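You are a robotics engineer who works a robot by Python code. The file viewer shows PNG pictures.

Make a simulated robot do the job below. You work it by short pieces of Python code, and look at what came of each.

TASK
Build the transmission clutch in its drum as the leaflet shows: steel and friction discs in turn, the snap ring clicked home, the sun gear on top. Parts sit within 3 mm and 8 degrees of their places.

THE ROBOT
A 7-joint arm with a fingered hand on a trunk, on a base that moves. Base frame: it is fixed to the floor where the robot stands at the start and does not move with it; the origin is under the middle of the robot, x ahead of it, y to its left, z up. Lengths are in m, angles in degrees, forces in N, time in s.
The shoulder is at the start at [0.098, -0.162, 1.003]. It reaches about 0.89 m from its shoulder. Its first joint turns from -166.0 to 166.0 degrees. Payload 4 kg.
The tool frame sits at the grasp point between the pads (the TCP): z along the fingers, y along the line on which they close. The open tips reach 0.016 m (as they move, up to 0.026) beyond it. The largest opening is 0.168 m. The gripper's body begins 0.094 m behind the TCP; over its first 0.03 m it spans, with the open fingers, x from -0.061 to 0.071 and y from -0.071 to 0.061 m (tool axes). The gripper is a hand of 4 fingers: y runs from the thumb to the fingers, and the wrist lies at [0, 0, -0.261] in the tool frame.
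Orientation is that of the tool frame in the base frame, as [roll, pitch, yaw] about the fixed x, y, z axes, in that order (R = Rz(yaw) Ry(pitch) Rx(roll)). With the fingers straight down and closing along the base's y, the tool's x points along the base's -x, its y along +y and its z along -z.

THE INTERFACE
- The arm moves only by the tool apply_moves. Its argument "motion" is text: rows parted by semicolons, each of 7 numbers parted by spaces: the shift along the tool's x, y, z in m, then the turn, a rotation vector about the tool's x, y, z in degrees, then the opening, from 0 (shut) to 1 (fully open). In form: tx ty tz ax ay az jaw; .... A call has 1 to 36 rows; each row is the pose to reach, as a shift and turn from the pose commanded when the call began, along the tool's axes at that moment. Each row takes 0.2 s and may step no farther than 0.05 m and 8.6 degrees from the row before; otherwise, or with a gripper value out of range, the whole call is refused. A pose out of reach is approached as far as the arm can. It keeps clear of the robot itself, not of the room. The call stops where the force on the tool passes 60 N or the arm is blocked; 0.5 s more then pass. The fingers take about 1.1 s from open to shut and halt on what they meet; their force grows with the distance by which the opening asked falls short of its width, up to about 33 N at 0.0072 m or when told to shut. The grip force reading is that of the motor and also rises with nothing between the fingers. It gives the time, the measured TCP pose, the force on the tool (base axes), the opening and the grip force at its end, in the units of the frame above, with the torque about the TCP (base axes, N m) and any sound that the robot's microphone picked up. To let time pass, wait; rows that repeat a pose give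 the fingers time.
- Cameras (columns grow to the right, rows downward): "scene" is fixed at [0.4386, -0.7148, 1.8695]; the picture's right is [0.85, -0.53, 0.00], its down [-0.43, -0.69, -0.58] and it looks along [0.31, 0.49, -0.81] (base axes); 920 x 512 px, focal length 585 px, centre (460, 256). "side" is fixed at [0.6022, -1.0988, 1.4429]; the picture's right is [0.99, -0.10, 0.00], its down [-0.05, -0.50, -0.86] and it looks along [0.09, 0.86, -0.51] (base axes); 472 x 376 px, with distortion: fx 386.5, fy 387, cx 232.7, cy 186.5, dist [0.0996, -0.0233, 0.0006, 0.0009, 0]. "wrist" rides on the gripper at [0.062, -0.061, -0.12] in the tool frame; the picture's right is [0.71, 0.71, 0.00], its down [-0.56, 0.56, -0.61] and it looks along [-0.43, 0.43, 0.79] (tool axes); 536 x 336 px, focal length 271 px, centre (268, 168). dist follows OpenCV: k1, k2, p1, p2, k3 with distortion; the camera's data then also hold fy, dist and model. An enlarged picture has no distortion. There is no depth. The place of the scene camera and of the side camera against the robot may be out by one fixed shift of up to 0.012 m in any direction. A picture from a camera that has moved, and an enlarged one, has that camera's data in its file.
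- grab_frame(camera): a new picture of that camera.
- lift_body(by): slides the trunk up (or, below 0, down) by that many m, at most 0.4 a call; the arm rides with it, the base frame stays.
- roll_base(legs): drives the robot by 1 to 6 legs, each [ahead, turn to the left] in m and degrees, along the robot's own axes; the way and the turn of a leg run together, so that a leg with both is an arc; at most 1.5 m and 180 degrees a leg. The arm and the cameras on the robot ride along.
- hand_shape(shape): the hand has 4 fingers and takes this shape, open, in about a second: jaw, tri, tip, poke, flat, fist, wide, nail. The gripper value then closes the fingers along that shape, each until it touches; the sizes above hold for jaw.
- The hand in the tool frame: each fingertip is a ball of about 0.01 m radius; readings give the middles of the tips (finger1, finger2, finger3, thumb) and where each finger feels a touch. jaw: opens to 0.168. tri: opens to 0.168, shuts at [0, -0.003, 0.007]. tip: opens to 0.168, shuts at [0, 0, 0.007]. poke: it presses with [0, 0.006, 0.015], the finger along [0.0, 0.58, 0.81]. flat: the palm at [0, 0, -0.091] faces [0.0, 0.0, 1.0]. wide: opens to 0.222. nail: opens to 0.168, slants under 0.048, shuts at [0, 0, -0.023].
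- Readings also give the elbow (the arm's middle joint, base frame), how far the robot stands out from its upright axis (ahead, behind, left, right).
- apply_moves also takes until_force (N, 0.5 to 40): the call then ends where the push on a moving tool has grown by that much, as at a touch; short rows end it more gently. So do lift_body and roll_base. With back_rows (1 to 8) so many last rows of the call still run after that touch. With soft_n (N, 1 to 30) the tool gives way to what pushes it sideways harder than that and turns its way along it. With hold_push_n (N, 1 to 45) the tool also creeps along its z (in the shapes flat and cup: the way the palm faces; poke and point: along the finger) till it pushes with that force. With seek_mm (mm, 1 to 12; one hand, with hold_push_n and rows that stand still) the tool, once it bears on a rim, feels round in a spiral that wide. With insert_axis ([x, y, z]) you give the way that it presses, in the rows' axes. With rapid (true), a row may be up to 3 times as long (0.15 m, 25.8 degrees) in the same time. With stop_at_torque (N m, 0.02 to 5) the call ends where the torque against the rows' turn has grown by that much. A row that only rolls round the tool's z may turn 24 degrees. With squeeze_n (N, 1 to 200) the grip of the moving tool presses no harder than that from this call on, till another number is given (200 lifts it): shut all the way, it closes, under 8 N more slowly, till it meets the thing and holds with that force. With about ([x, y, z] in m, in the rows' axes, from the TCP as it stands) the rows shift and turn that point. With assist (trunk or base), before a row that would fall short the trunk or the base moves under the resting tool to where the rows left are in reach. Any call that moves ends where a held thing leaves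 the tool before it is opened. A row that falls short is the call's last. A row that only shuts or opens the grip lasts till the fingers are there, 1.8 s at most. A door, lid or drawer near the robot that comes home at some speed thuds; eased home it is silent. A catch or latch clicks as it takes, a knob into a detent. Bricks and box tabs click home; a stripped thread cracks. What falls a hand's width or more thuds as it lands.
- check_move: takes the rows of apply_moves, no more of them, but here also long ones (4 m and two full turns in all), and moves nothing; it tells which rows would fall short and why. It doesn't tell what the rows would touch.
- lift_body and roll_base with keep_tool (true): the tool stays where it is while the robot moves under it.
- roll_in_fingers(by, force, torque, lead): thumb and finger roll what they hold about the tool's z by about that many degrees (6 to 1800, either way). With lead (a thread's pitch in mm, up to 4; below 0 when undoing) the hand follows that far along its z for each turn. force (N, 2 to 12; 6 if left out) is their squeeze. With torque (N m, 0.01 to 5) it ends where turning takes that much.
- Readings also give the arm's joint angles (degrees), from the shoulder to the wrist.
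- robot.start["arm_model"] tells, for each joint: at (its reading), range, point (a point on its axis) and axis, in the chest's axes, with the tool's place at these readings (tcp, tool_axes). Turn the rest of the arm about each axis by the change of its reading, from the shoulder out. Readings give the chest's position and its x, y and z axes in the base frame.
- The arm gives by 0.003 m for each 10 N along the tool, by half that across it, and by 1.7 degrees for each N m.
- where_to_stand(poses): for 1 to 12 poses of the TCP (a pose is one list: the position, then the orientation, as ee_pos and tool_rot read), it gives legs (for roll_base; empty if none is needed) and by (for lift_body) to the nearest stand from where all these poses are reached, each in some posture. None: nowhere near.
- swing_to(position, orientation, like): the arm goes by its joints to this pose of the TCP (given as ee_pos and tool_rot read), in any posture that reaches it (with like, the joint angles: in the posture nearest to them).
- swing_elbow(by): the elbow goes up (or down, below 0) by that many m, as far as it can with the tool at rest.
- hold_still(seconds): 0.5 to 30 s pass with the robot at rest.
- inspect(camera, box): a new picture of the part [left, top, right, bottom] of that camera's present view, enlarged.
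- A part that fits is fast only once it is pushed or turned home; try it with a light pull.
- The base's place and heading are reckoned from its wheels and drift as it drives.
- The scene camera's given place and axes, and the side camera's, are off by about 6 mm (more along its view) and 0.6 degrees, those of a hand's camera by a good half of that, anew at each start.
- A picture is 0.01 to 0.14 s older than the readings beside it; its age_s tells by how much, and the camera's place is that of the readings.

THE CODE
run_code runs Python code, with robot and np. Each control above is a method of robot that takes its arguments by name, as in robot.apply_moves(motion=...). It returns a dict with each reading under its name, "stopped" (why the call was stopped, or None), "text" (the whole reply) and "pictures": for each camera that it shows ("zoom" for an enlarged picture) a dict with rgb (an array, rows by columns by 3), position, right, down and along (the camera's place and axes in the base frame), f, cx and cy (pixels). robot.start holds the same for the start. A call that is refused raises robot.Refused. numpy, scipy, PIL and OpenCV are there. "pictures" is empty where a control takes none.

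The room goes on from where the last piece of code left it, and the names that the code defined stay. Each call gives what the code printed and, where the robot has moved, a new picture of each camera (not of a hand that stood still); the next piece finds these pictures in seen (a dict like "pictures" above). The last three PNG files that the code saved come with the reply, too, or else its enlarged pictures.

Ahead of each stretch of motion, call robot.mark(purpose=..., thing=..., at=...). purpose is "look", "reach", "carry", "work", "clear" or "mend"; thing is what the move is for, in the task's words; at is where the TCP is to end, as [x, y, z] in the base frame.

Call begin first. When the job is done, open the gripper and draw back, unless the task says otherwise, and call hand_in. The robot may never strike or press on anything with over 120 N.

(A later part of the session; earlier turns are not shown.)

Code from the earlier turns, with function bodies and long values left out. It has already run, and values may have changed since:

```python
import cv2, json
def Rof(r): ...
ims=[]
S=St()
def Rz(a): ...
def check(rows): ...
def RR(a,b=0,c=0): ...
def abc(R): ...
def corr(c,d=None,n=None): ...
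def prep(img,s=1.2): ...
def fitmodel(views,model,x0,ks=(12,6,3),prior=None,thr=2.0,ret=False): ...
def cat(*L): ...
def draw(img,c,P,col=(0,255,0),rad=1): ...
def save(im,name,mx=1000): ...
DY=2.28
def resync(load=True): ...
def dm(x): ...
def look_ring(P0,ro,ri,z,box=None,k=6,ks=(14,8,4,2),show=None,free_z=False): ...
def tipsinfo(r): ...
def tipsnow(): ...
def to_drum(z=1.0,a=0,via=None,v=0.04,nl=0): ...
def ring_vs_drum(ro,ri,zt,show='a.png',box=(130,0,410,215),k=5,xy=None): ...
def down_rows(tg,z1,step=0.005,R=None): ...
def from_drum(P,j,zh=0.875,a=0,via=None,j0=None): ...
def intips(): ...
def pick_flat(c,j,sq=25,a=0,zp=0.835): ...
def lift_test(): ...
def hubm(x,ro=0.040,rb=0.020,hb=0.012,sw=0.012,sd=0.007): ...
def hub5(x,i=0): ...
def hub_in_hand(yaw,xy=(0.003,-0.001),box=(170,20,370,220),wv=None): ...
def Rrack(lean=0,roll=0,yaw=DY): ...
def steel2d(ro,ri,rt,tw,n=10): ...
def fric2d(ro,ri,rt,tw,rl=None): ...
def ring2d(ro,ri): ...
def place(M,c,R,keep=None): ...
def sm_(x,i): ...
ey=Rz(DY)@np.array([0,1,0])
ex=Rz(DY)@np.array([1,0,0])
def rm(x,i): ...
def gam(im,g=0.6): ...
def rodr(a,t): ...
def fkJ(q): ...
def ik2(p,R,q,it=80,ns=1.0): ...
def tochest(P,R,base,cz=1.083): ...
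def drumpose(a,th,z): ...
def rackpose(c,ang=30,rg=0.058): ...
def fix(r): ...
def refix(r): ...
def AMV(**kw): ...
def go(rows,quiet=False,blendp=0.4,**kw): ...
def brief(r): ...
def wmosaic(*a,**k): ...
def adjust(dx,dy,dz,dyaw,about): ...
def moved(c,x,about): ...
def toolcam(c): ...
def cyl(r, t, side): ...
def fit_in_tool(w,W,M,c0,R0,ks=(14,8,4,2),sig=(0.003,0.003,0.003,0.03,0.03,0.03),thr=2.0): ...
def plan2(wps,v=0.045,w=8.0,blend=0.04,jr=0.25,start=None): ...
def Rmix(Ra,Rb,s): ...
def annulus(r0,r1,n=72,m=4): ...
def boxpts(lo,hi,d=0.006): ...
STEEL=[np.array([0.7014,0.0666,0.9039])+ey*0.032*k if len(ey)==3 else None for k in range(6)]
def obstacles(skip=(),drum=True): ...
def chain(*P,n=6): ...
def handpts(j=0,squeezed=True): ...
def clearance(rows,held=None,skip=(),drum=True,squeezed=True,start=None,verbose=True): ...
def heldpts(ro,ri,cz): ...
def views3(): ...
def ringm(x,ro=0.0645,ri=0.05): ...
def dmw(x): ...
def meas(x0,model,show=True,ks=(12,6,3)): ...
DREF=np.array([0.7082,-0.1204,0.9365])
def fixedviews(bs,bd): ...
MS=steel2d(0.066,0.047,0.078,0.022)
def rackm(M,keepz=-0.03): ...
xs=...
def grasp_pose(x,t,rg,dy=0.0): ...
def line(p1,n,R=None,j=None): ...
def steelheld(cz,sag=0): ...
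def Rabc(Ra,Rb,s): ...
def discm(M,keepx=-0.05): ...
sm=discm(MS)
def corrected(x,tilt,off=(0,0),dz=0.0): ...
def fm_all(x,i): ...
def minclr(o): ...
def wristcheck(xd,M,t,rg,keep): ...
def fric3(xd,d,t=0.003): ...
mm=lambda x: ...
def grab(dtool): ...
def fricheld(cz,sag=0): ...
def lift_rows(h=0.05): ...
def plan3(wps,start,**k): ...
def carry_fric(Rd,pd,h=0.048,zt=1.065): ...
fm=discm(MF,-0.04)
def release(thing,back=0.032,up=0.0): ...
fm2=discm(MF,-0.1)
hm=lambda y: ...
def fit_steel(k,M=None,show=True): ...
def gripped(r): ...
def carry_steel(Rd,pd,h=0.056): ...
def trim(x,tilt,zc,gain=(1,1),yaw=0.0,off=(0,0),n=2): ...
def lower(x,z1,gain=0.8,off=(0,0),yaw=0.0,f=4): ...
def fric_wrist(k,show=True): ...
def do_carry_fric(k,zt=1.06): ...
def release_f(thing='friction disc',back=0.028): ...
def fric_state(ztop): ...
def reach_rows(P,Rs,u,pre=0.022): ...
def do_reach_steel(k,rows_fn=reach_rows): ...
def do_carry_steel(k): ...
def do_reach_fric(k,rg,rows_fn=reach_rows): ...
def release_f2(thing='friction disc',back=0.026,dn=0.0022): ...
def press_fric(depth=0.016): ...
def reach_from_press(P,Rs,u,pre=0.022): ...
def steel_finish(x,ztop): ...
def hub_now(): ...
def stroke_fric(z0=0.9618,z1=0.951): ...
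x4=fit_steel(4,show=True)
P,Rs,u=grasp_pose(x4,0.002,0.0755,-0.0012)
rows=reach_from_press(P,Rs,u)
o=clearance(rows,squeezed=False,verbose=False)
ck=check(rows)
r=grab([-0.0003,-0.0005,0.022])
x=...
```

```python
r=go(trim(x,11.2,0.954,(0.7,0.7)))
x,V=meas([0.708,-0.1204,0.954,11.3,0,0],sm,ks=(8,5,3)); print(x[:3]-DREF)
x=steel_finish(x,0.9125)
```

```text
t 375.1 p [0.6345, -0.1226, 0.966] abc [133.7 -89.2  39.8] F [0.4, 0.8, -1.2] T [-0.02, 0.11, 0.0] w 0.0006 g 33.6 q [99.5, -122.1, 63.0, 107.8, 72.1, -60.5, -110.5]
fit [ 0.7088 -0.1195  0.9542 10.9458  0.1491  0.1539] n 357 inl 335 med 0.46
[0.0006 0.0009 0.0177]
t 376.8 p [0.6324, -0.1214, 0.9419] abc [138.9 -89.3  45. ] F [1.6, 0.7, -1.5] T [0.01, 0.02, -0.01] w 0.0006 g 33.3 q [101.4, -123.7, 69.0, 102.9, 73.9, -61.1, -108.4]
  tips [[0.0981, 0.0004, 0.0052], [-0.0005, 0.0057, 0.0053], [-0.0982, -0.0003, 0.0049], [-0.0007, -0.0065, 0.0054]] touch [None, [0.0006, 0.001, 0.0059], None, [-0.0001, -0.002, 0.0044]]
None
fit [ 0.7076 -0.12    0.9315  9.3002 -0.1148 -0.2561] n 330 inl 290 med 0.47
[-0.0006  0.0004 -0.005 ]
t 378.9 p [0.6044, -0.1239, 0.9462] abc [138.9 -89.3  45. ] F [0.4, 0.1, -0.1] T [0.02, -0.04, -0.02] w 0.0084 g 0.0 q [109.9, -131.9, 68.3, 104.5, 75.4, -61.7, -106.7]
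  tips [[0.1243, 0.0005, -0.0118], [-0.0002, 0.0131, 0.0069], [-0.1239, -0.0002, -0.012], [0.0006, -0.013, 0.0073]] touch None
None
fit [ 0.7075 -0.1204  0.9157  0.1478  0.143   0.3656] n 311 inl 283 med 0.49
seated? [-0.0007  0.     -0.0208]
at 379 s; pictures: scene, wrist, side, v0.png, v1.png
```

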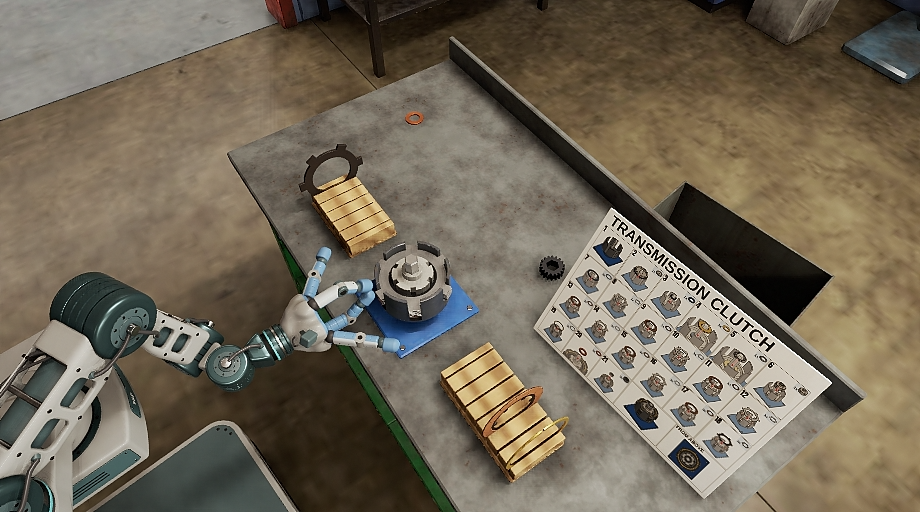

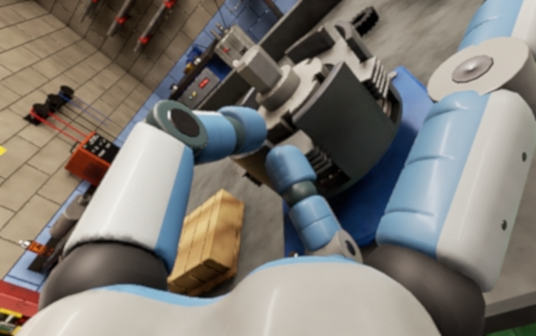

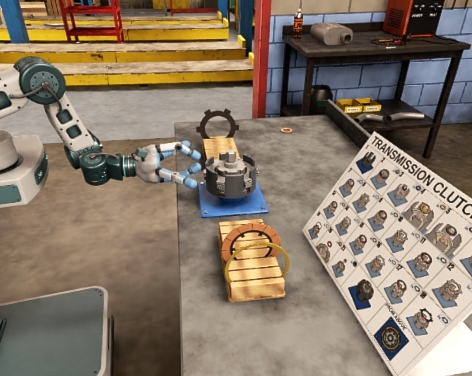

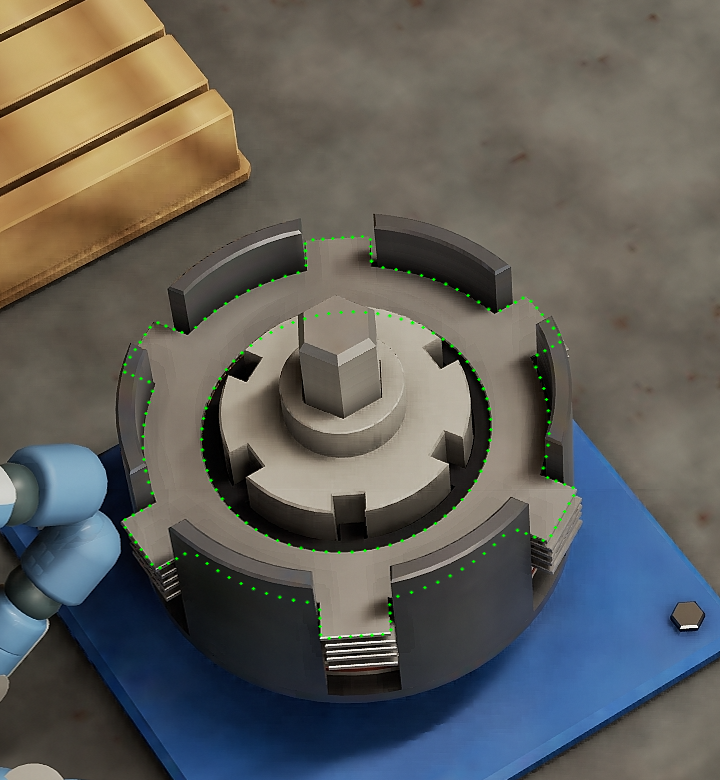

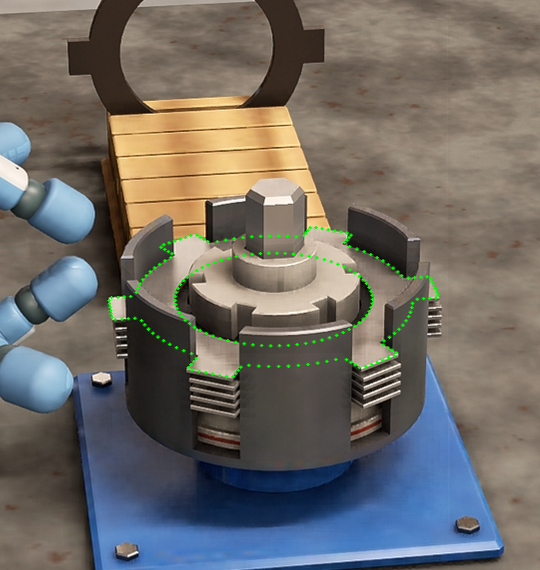

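```python
d=do_reach_fric(4,0.0665)
xh=hub_now(); print(xh[:2]-DREF[:2],xh[3]-DY)
```

```text
[ 0.6881 -0.4429  0.9512] [  2.4347  -0.3809 -29.8275]
[14, 16, 20, 27, 35, 46, 61, 79, 93, 94, 96, 75, 54, 37, 21, 9] every row is in reach
fingertips at the last pose, as now bent (base frame): [[0.564, -0.448, 0.917], [0.68, -0.43, 0.961], [0.779, -0.439, 1.04], [0.681, -0.456, 0.962]]
t 382.6 p [0.6783, -0.4429, 0.967] abc [  2.4  -0.4 -29.6] F [0.7, 0.0, 0.1] T [0.03, -0.01, 0.01] w 0.0084 g 0.1 q [80.7, -43.2, 43.3, 70.1, -18.5, 38.9, -105.6]
  tips [[0.1243, 0.0005, -0.0118], [0.0001, 0.0143, 0.0071], [-0.1239, 0.0, -0.0134], [0.0006, -0.013, 0.0073]] touch None
fit [-0.0041  0.0028  0.0151] n 100 inl 74 med 0.9
reading [-0.0008 -0.0003  0.0186] cmd [-0.0004 -0.0001  0.0194] wrist [-0.0048  0.0025  0.0337]
fit [ 0.7081 -0.1204  0.9427  2.3333] n 181 inl 153 med 0.5
[-0.0001  0.    ] 0.05326247121518701
at 383 s; pictures: scene, wrist, side, v2.png
```

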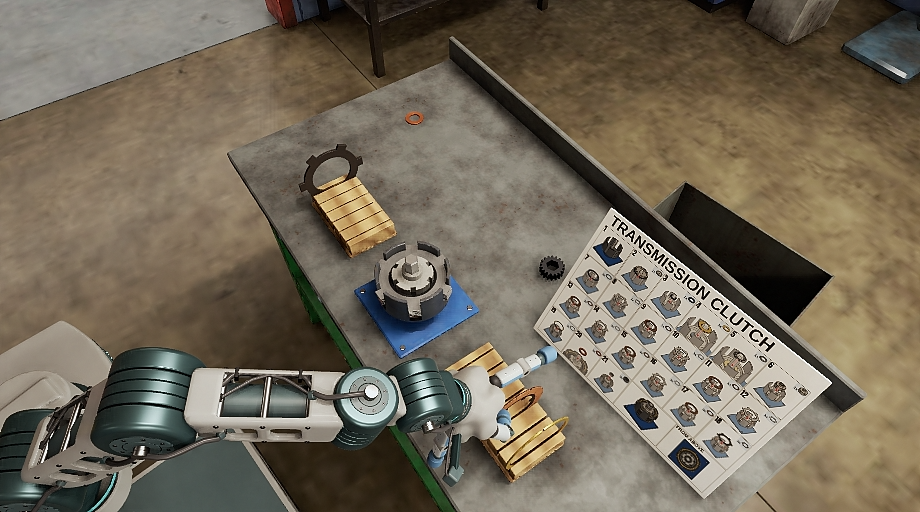

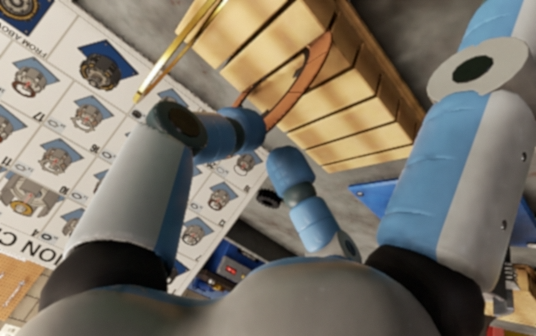

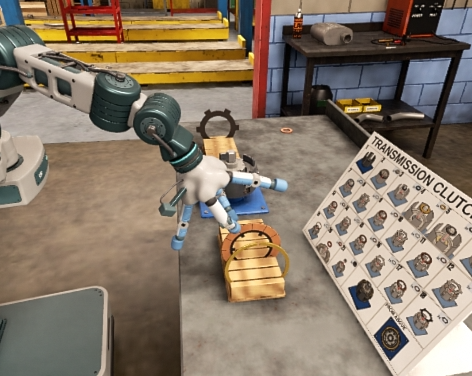

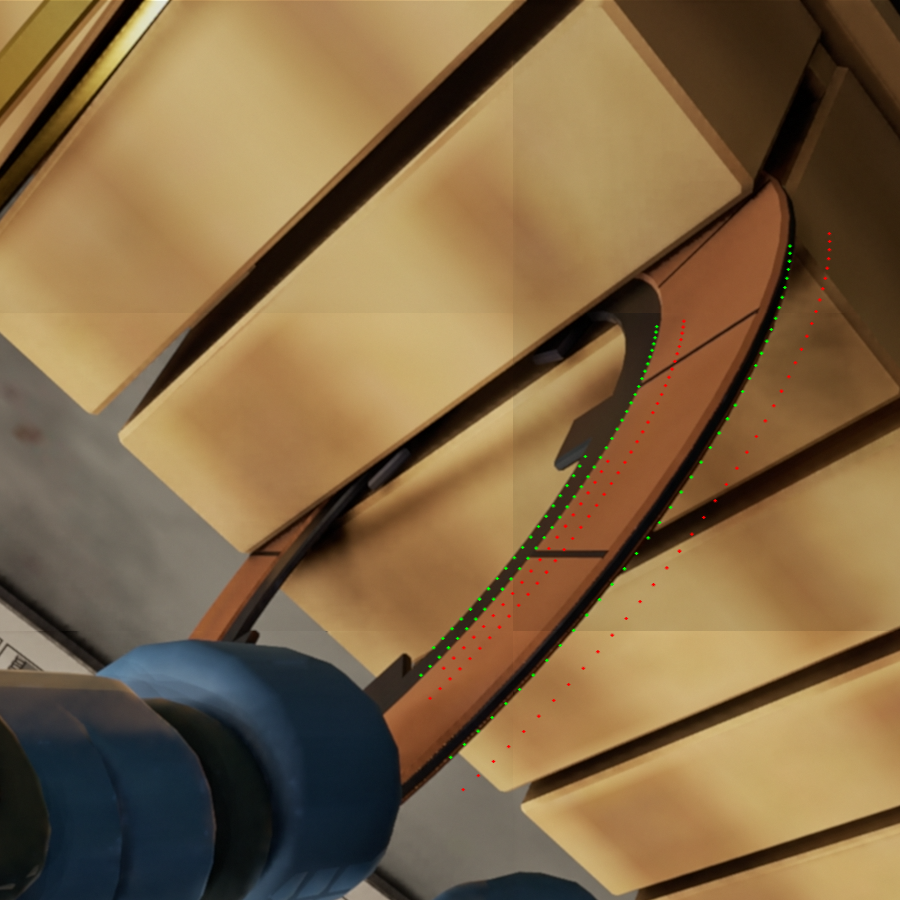

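```python
r=grab([-0.0006,-0.0008,0.0196])
if gripped(r):
    x=do_carry_fric(4,zt=1.05)
    if x is not None and np.abs(x[:2]-DREF[:2]).max()<0.005:
        r=go(trim(x,13,0.948,(0.85,0.7),yaw=0.05,off=np.array([0.0012,0.0]),n=3),until_force=4); print(r['stopped'])
        x,V=meas([0.709,-0.1204,0.948,13,0,0],fm,ks=(8,5,3)); print(x[:3]-DREF)
```

```text
t 384.0 p [0.6889, -0.4451, 0.9496] abc [  2.4  -0.5 -29.7] F [-0.5, 0.6, 0.2] T [-0.02, 0.0, 0.01] w 0.0084 g 0.1 q [79.1, -41.7, 46.4, 68.3, -18.1, 37.6, -106.2]
  tips [[0.1243, 0.0005, -0.0118], [0.0001, 0.0143, 0.0071], [-0.1239, 0.0, -0.0134], [0.0006, -0.013, 0.0073]] touch None
None
t 385.0 p [0.6888, -0.4449, 0.9494] abc [  2.4  -0.5 -29.7] F [-0.2, -0.5, -0.1] T [0.04, 0.01, -0.03] w 0.0014 g 33.3 q [79.2, -41.8, 46.4, 68.4, -18.1, 37.5, -106.2]
  extra {'mean force': [0.05, 0.03, 0.27]}
  tips [[0.1187, -0.0006, -0.0082], [0.0, 0.0065, 0.0055], [-0.1193, -0.001, -0.0082], [0.0001, -0.0074, 0.0046]] touch [None, [-0.0002, 0.0011, 0.0065], None, [-0.0008, -0.0003, 0.0056]]
[0, 0, 0, 3, 18, 31, 44, 54, 63, 80, 91, 102, 102, 83, 59, 41, 26, 19, 8] every row is in reach
fingertips at the last pose, as now bent (base frame): [[0.645, -0.243, 0.978], [0.648, -0.123, 0.969], [0.625, -0.005, 0.978], [0.649, -0.123, 0.983]]
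t 389.3 p [0.6428, -0.1236, 0.9777] abc [ 94.2 -82.   -0.7] F [0.4, 0.2, -2.0] T [-0.02, 0.07, -0.05] w 0.0013 g 33.1 q [99.2, -116.0, 45.7, 115.3, 39.6, -55.8, -142.5]
  tips [[0.0985, 0.0003, 0.0054], [0.0, 0.0065, 0.0055], [-0.0976, 0.0002, 0.005], [0.0001, -0.0074, 0.0046]] touch [None, [-0.0004, 0.0013, 0.0063], None, [0.0001, -0.0019, 0.0045]]
fit [ 0.7044 -0.1206  0.9675  9.8253 -0.1819 -0.775 ] n 532 inl 443 med 0.49
[-0.0038 -0.0002  0.031 ] TCP r 0.06275087212857923
t 391.3 p [0.6474, -0.1229, 0.9604] abc [ 93.1 -78.7  -2.6] F [0.6, -0.4, -1.0] T [0.0, 0.07, 0.0] w 0.0013 g 33.3 q [93.7, -109.3, 44.5, 117.9, 34.5, -55.3, -146.2]
None
fit [ 0.7096 -0.1201  0.9471 13.0332  0.0392 -0.0546] n 515 inl 465 med 0.5
[0.0014 0.0003 0.0106]
at 391 s; pictures: scene, wrist, side, v0.png, v1.png
```

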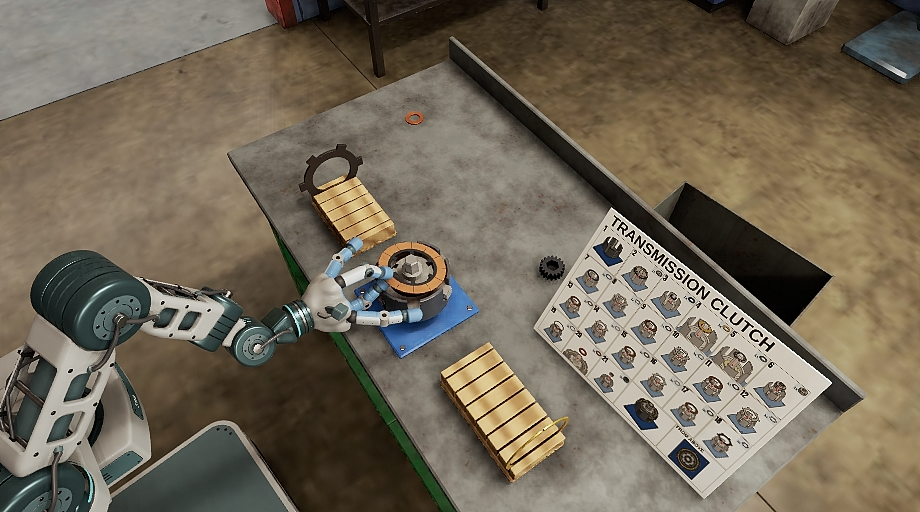

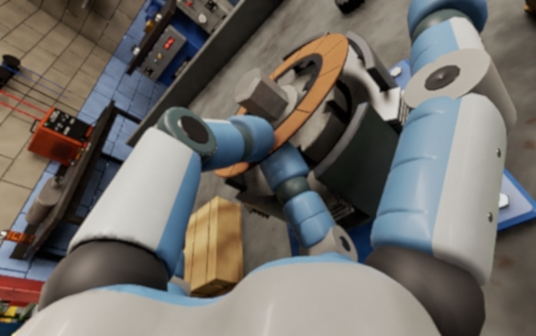

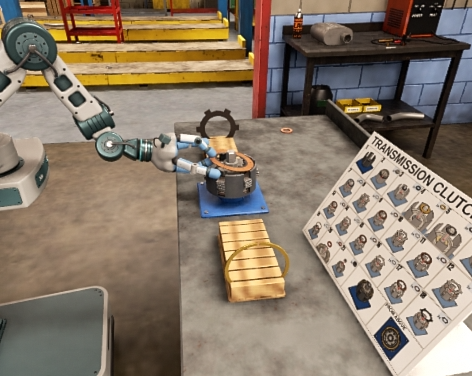

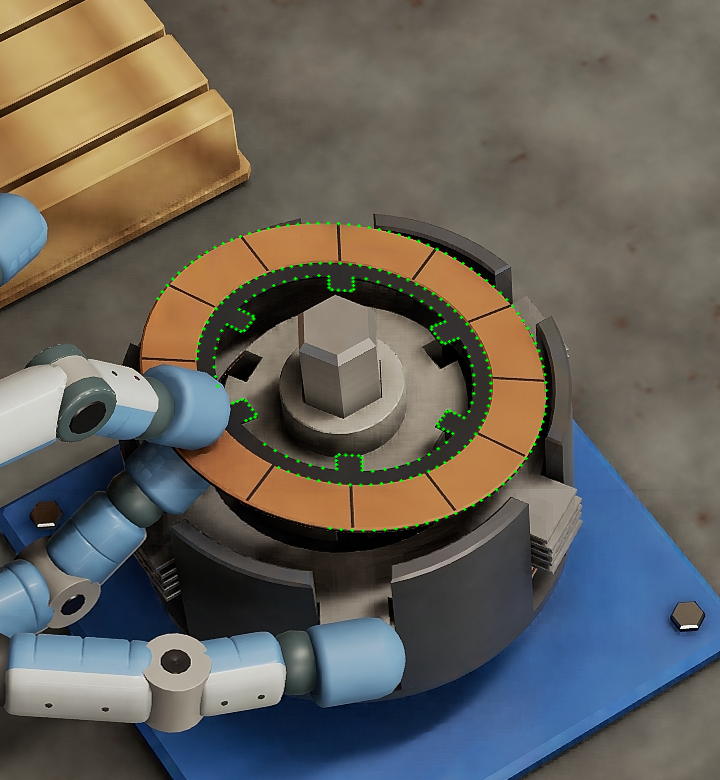

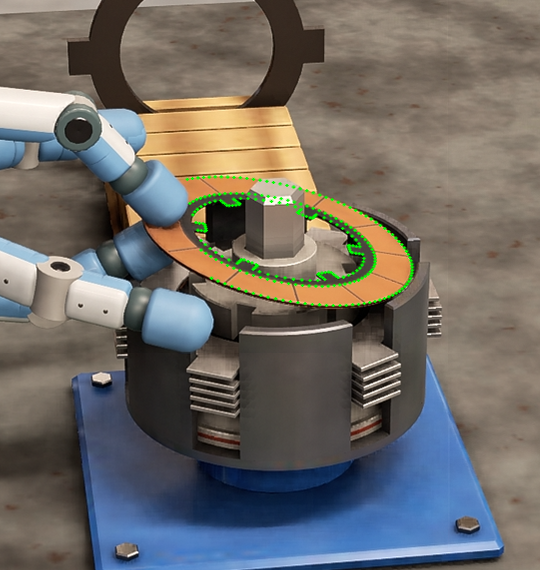

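```python
r=lower(x,0.943,off=(0.0013,0.0),yaw=0.05,f=3.5)
x,V=meas([0.7094,-0.1204,r['ee_pos'][2]-0.0135,13,0,0],fm,ks=(10,5,3)); print(x[:3]-DREF)
```

```text
t 392.8 p [0.6482, -0.1252, 0.9475] abc [ 93.1 -78.7  -2.6] F [-0.1, 0.7, -1.0] T [-0.01, 0.08, -0.01] w 0.0013 g 32.3 q [93.9, -109.6, 47.2, 116.6, 35.8, -56.5, -144.6]
  extra {'stopped in row 4': "the force on the tool changed by as much as was asked; the commanded pose now lies on the row's line, as far along as the tool got"}
  tips [[0.0985, 0.0003, 0.0054], [0.0, 0.0065, 0.0055], [-0.0976, 0.0002, 0.005], [0.0001, -0.0074, 0.0046]] touch [None, [0.0001, 0.0013, 0.0058], None, [-0.0005, -0.0011, 0.0045]]
stopped in row 4: the force on the tool changed by as much as was asked; the commanded pose now lies on the row's line, as far along as the tool got
fit [ 0.71   -0.1212  0.9345 13.2376  0.0456  0.0434] n 468 inl 403 med 0.51
[ 0.0018 -0.0008 -0.002 ]
at 393 s; pictures: scene, wrist, side, v0.png, v1.png
```

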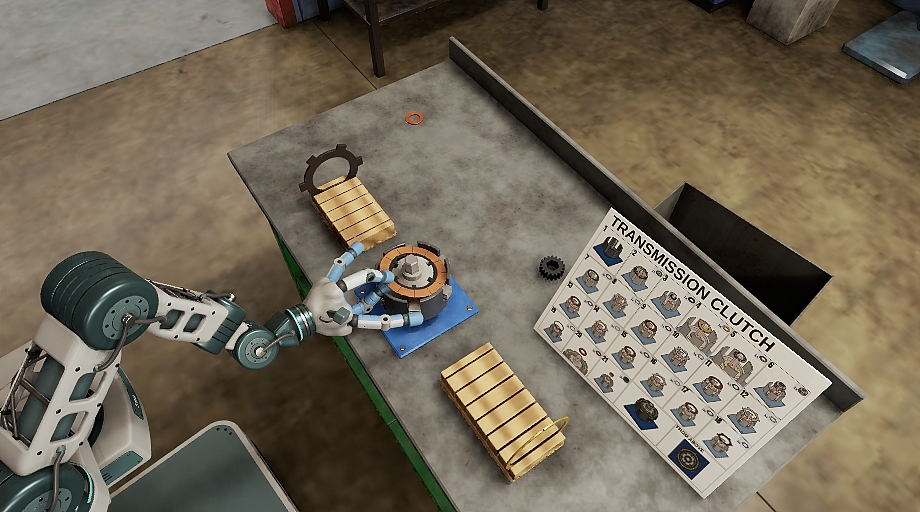

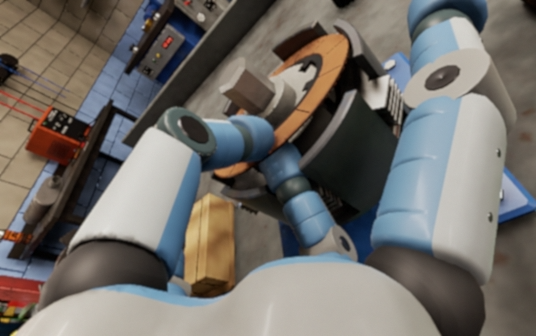

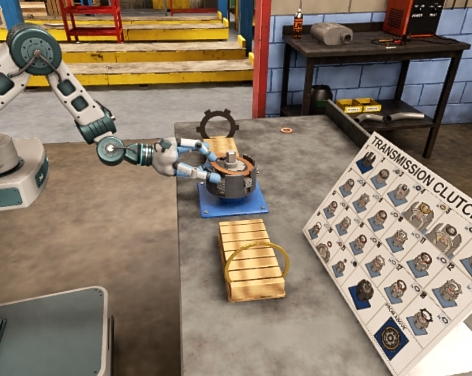

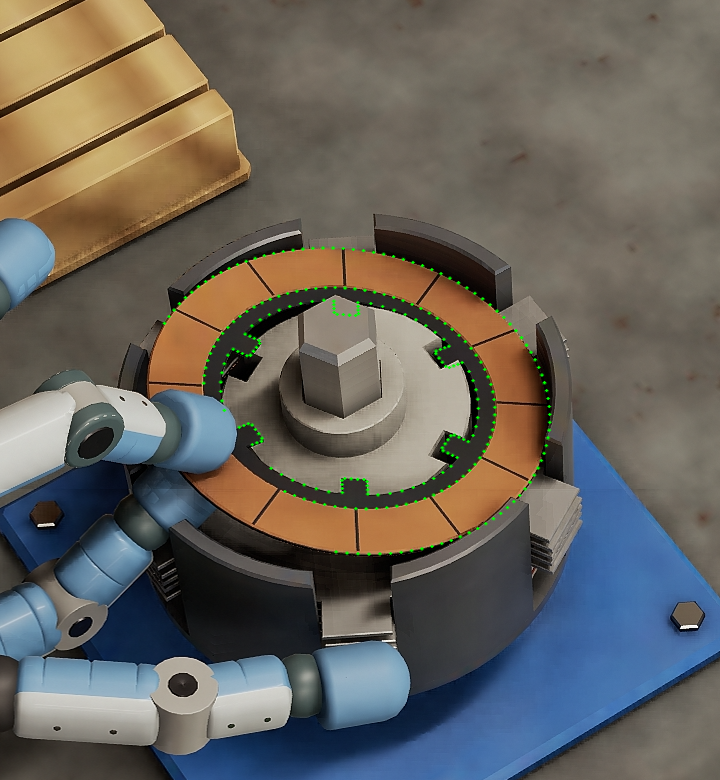

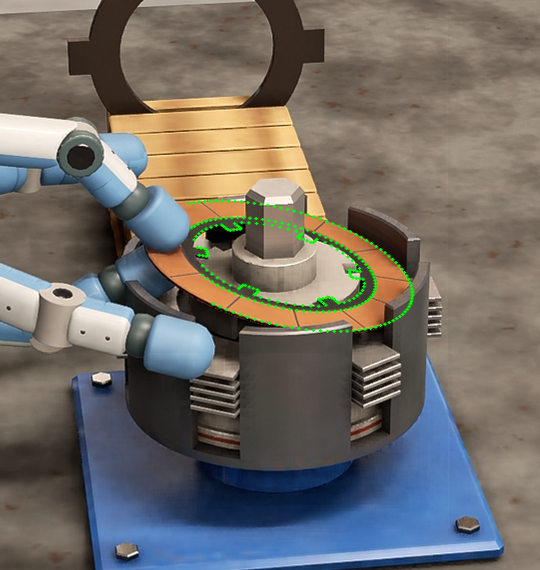

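```python
p=S.p.copy()+[-0.0014,0.0007,-0.0012]; R=S.R.copy()
robot.mark(purpose='clear',thing='friction disc',at=list(p-0.032*ex))
rows=[(p,R,0.0)]+[(p-d*ex+[0,0,h],R,0.05) for d,h in ((0.002,0.001),(0.006,0.0),(0.011,-0.002),(0.018,-0.002),(0.032,0.002))]
r=go(rows); tipsinfo(r); x=fric_state(0.9184)
```

```text
t 394.5 p [0.6146, -0.1261, 0.9491] abc [ 93.1 -78.7  -2.6] F [0.4, -0.1, 0.4] T [0.0, 0.0, -0.01] w 0.0084 g 0.0 q [101.3, -118.9, 47.0, 119.3, 41.1, -57.4, -138.9]
  tips [[0.1119, 0.0001, -0.0027], [0.0002, 0.0128, 0.006], [-0.1109, 0.0, -0.0036], [-0.0001, -0.012, 0.0062]] touch None
fit [ 0.7083 -0.1203  0.918   0.3172 -0.072   1.1219] n 459 inl 356 med 0.86
fit [ 0.7088 -0.1211  0.9234  8.6116  0.9999  0.2529] n 390 inl 235 med 1.16
fit [ 0.708  -0.1224  0.9268  6.9303 -0.6548  0.7583] n 385 inl 245 med 1.11
state 183 [ 0.7083 -0.1203  0.918   0.3172 -0.072   1.1219]
at 395 s; pictures: scene, wrist, side, v0.png, v1.png
```

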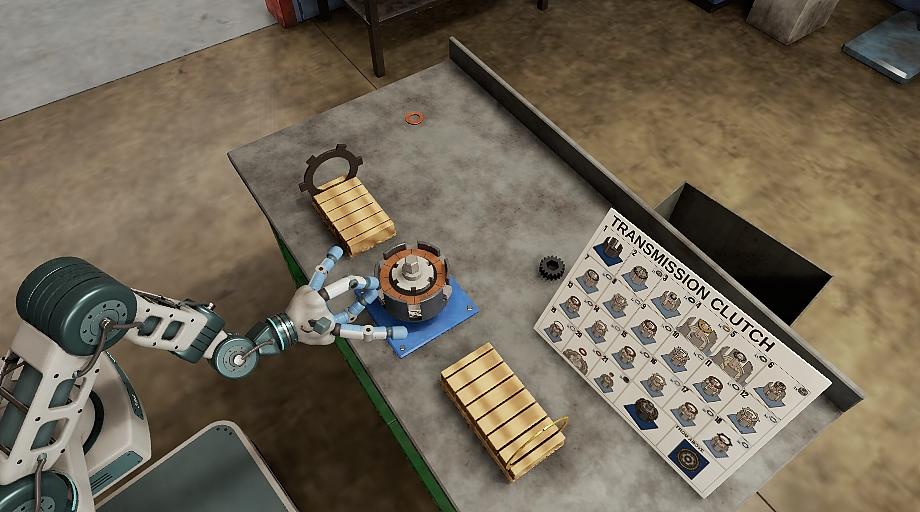

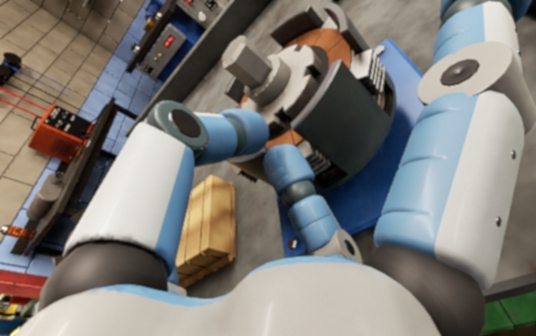

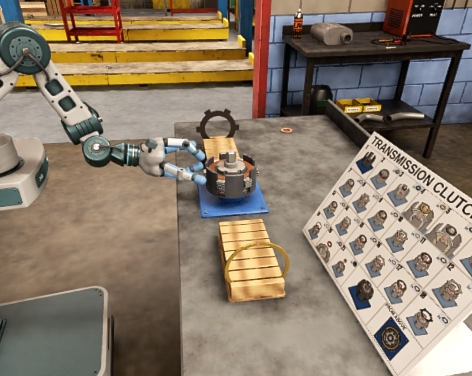

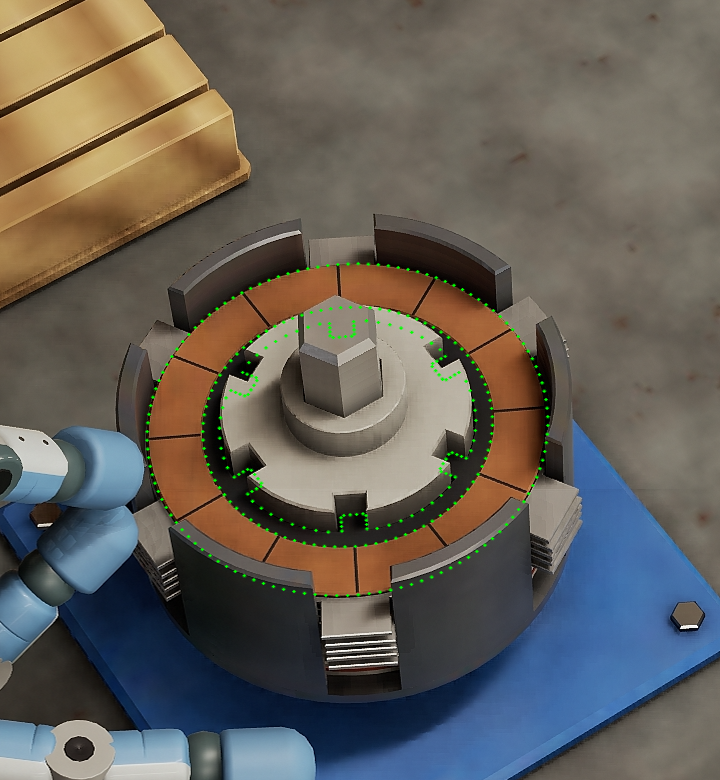

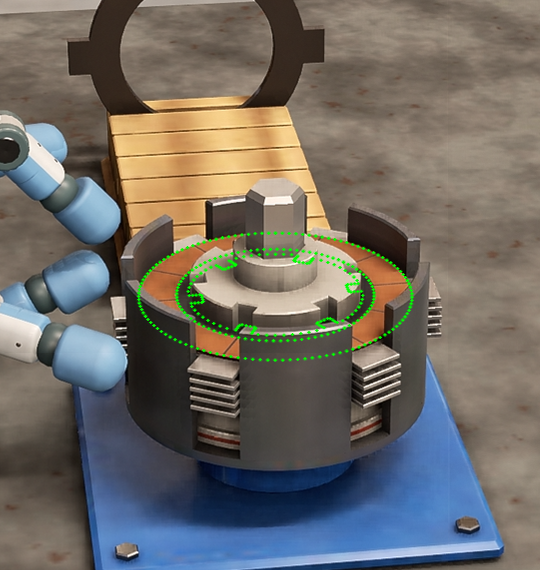

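```python
Vp=fixedviews((285,130,375,215),(185,95,255,160))
GP=[(prep(w),c) for w,c in Vp]
def pm(x,i):
    R=Rrack(x[3],x[4],DY+x[5]); M=steel2d(0.066,x[6],0.078,0.022)
    return place(M,x[:3],R,keep=lambda P:P[:,1]>-0.03)
x0=np.r_[xs[:3]+ey*(0.16-0.001),0,0,0,0.05]
xp=fitmodel(GP,pm,x0,ks=(10,6,3),prior=lambda x:(x-x0)/np.array([.003,.003,.002,2,2,.5,.005]))
ims=[]
for i,(w,c) in enumerate(Vp):
    Pf=pm(xp,i)[0]; im=draw(w,c,Pf); im=draw(im,c,Pf-Rrack(xp[3],xp[4],DY+xp[5])[:,2]*0.006,(255,0,0)); ims.append(cv2.resize(im,(700,660),interpolation=cv2.INTER_CUBIC))
save(np.hstack(ims),'v0.png',1400)
wl,cl=wmosaic(530,285,720,490,cam='scene'); save(wl,'v1.png',1200)
wl2,cl2=wmosaic(295,215,425,365,cam='side'); save(wl2,'v2.png',1000)
```

```text
Traceback (most recent call last):
  File "code161", line 8, in <module>
    xp=fitmodel(GP,pm,x0,ks=(10,6,3),prior=lambda x:(x-x0)/np.array([.003,.003,.002,2,2,.5,.005]))
  File "code20", line 24, in fitmodel
    s=least_squares(f,x,loss='cauchy',f_scale=max(k/5,0.8),x_scale='jac');x=s.x
  File "code20", line 21, in f
    res=[((proj(c,model(x,i)[0])-e)*n).sum(1)[ok] for i,((G,c),(e,n,ok)) in enumerate(zip(views,data))]
           ~~~~~~~~~~~~~~~~~~~~~^~
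ValueError: operands could not be broadcast together with shapes (131,2) (145,2)
at 395 s; pictures: 1398_zoom.png, 1399_zoom.png, 1400_zoom.png
```

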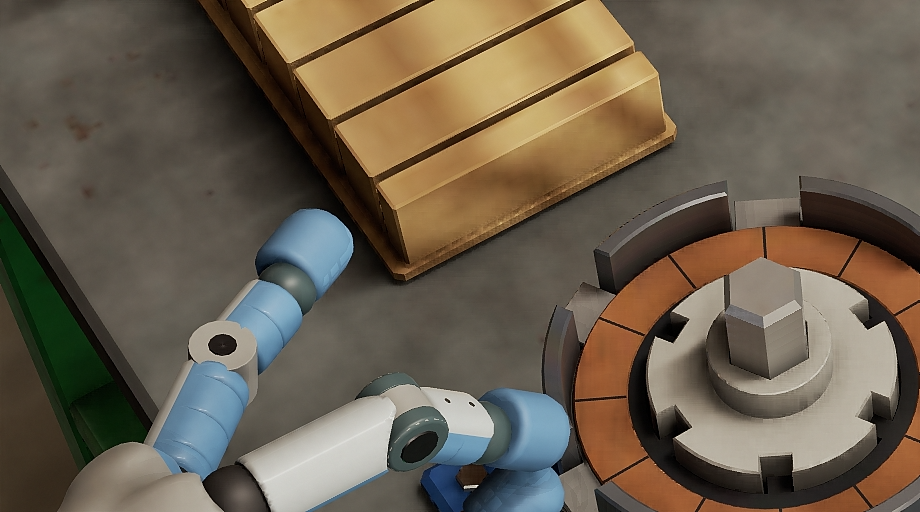

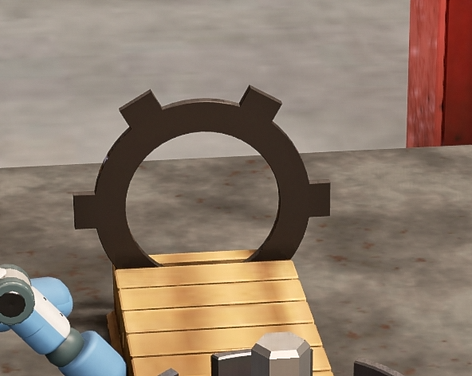

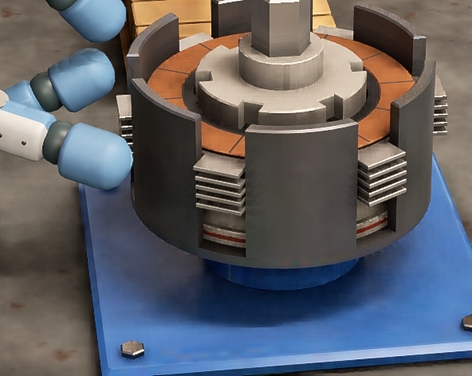

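```python
def steel_nrm(ro=0.066,ri=0.047,rt=0.078,tw=0.022):
    P,T=steel2d(ro,ri,rt,tw); N=np.c_[T[:,1],-T[:,0],0*T[:,0]]
    def inside(Q):
        r=np.hypot(Q[:,0],Q[:,1]); ok=(r>ri)&(r<ro)
        for k in range(6):
            q=Q@Rz(60*k); ok|=(q[:,0]>0.06)&(q[:,0]<rt)&(abs(q[:,1])<tw/2)
        return ok
    N[inside(P+N*0.0005)]*=-1
    return P,T,N
PL=steel_nrm()
def silh(M,c,R,t,cam,ref,keep):
    """outline points: back face where the side wall is seen (decided at the reference pose)"""
    P,T,N=M; k=keep(P); P,T,N=P[k],T[k],N[k]
    c0,R0=ref; W=P@R0.T+c0; v=cam['pos']-W; back=((N@R0.T)*v).sum(1)>0
    if (R0[:,2]@(cam['pos']-c0))<0: back=~back
    Q=P.copy(); Q[back,2]=-t
    return Q@R.T+c,T@R.T
x0=np.r_[xs[:3]+ey*(0.16-0.001),0,0,0,0.006]
ref=(x0[:3],Rrack())
pm=lambda x,i:silh(PL,x[:3],Rrack(x[3],x[4],DY+x[5]),x[6],Vp[i][1],ref,lambda P:P[:,1]>-0.028)
xp=fitmodel(GP,pm,x0,ks=(10,6,3),prior=lambda x:(x-x0)/np.array([.003,.003,.002,2,2,.5,.002]))
ims=[cv2.resize(draw(w,c,pm(xp,i)[0]),(700,660),interpolation=cv2.INTER_CUBIC) for i,(w,c) in enumerate(Vp)]
save(np.hstack(ims),'v0.png',1400)
wl,cl=wmosaic(530,285,720,490,cam='scene'); save(wl,'v1.png',1200)
wl2,cl2=wmosaic(295,215,425,365,cam='side'); save(wl2,'v2.png',1000)
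```

```text
fit [ 0.694   0.2263  0.9027 -0.0935 -0.1918  0.0563  0.0052] n 293 inl 284 med 0.04
at 395 s; pictures: v0.png, v1.png, v2.png
```

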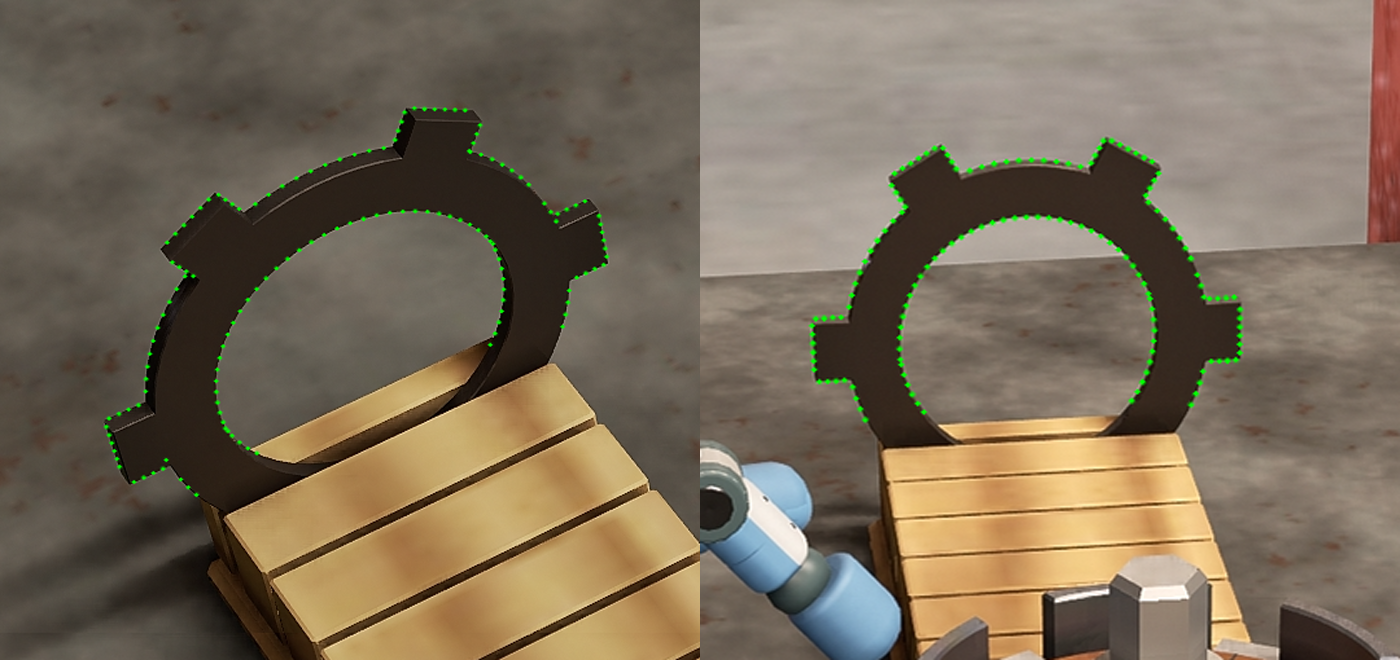

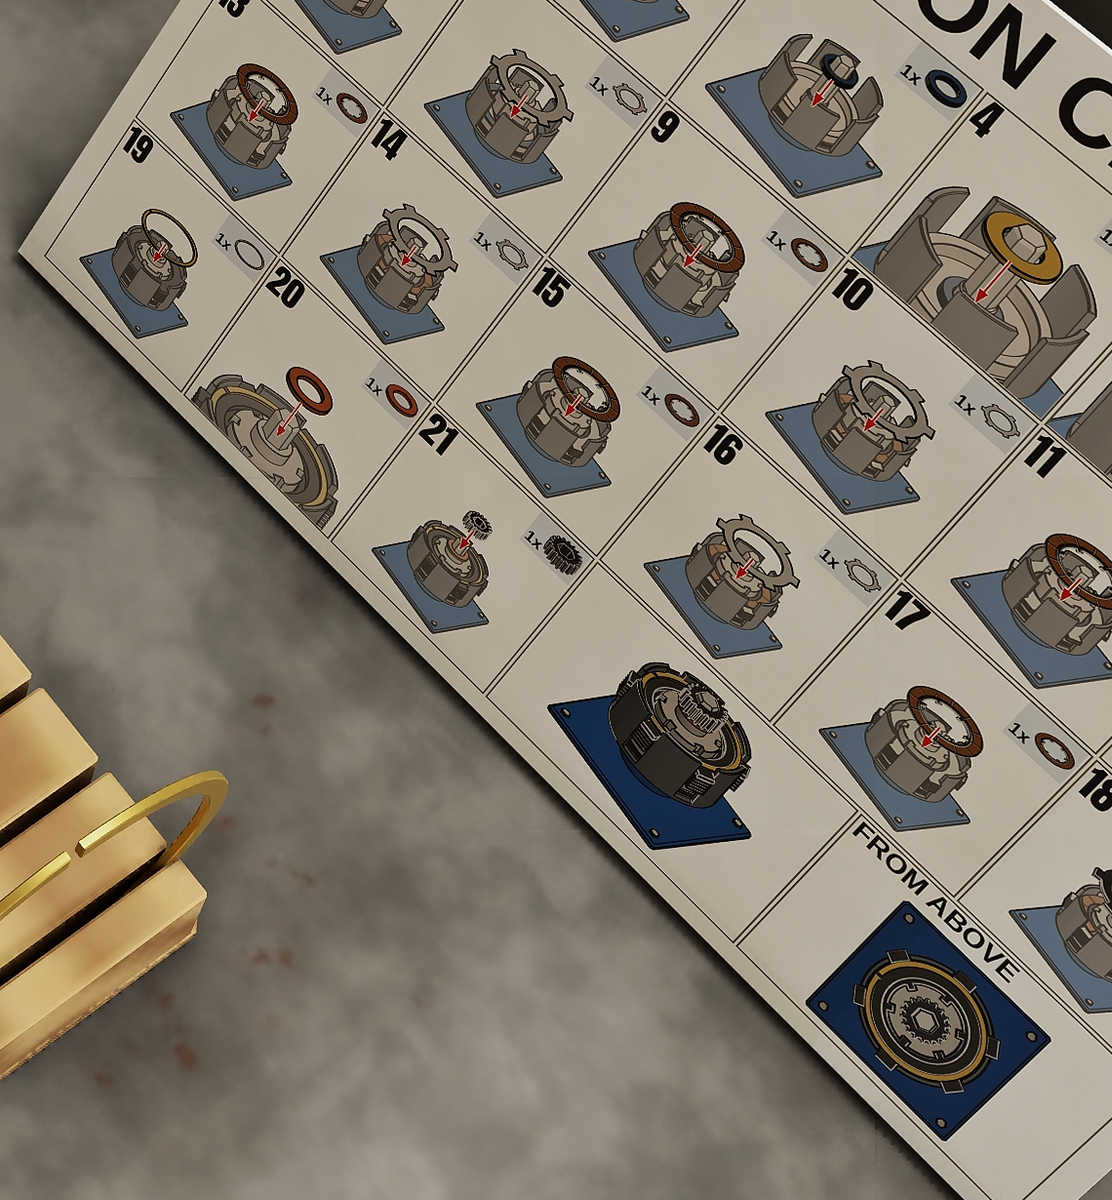

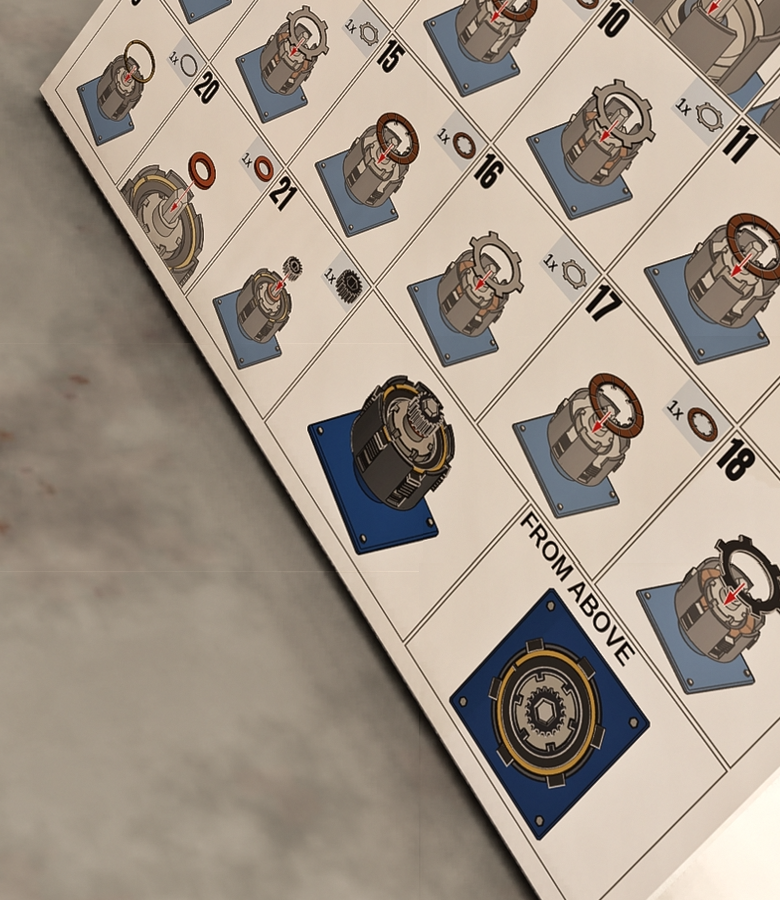

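```python
STEEL[5]=xp[:3]+ey*0.0025
P,Rs,u=grasp_pose(xp,0.0052,0.0712,0.0); print(P,abc(Rs))
rows=reach_rows(P,Rs,u,0.027); n=len(rows)
rows=[(p,R,0.05 if i<3 else 0.08) for i,(p,R,j) in enumerate(rows)]
o=clearance(rows,squeezed=False,verbose=False); ck=check(rows); print(minclr(o),ck)
if ck.startswith('every') and min(minclr(o)[1:])>3:
    robot.mark(purpose='reach',thing='pressure plate',at=list(P))
    r=go(rows); tipsinfo(r)
    ww,cw=wmosaic(150,0,420,240,k=3); cwc=corr(cw)
    mw=lambda d:silh(PL,xp[:3]+Rof(r)@d,Rrack(xp[3],xp[4],DY+xp[5]),0.0052,cwc,ref,lambda P:(P[:,1]>-0.028)&(P[:,0]<-0.02))
    dw=fitmodel([(prep(ww),cwc)],lambda x,i:mw(x),np.zeros(3),ks=(10,6,3),prior=lambda x:x/np.array([.001,.002,.001]))
    save(draw(draw(ww,cwc,mw(dw*0)[0],(255,0,0)),cwc,mw(dw)[0]),'v2.png')
    d0=Rof(r).T@(P-np.array(r['ee_pos'])); print('reading',d0,'cmd',Rof(r).T@(P-S.p),'wrist',d0+dw)
```

```text
[0.6586 0.2276 0.9645] [  2.3363  -0.0935 -29.8082]
[7, 12, 22, 36, 51, 62, 72, 91, 110, 98, 76, 52, 34, 21, 10] every row is in reach
fingertips at the last pose, as now bent (base frame): [[0.547, 0.223, 0.935], [0.648, 0.239, 0.983], [0.74, 0.231, 1.046], [0.649, 0.216, 0.983]]
t 398.1 p [0.6448, 0.2263, 0.9892] abc [  2.2  -0.4 -29.9] F [-0.4, 0.5, -0.3] T [-0.01, -0.01, 0.03] w 0.0142 g 0.1 q [37.4, -85.3, 48.1, 57.3, 39.2, 49.5, -71.0]
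  tips [[0.1245, -0.0001, -0.0114], [0.0005, 0.0165, 0.0056], [-0.1237, 0.0002, -0.0117], [0.0002, -0.0159, 0.0056]] touch None
fit [-0.0012 -0.0025 -0.0015] n 55 inl 49 med 0.41
reading [0.0004 0.001  0.0283] cmd [0.0002 0.0005 0.0275] wrist [-0.0009 -0.0015  0.0268]
at 398 s; pictures: scene, wrist, side, v2.png
```

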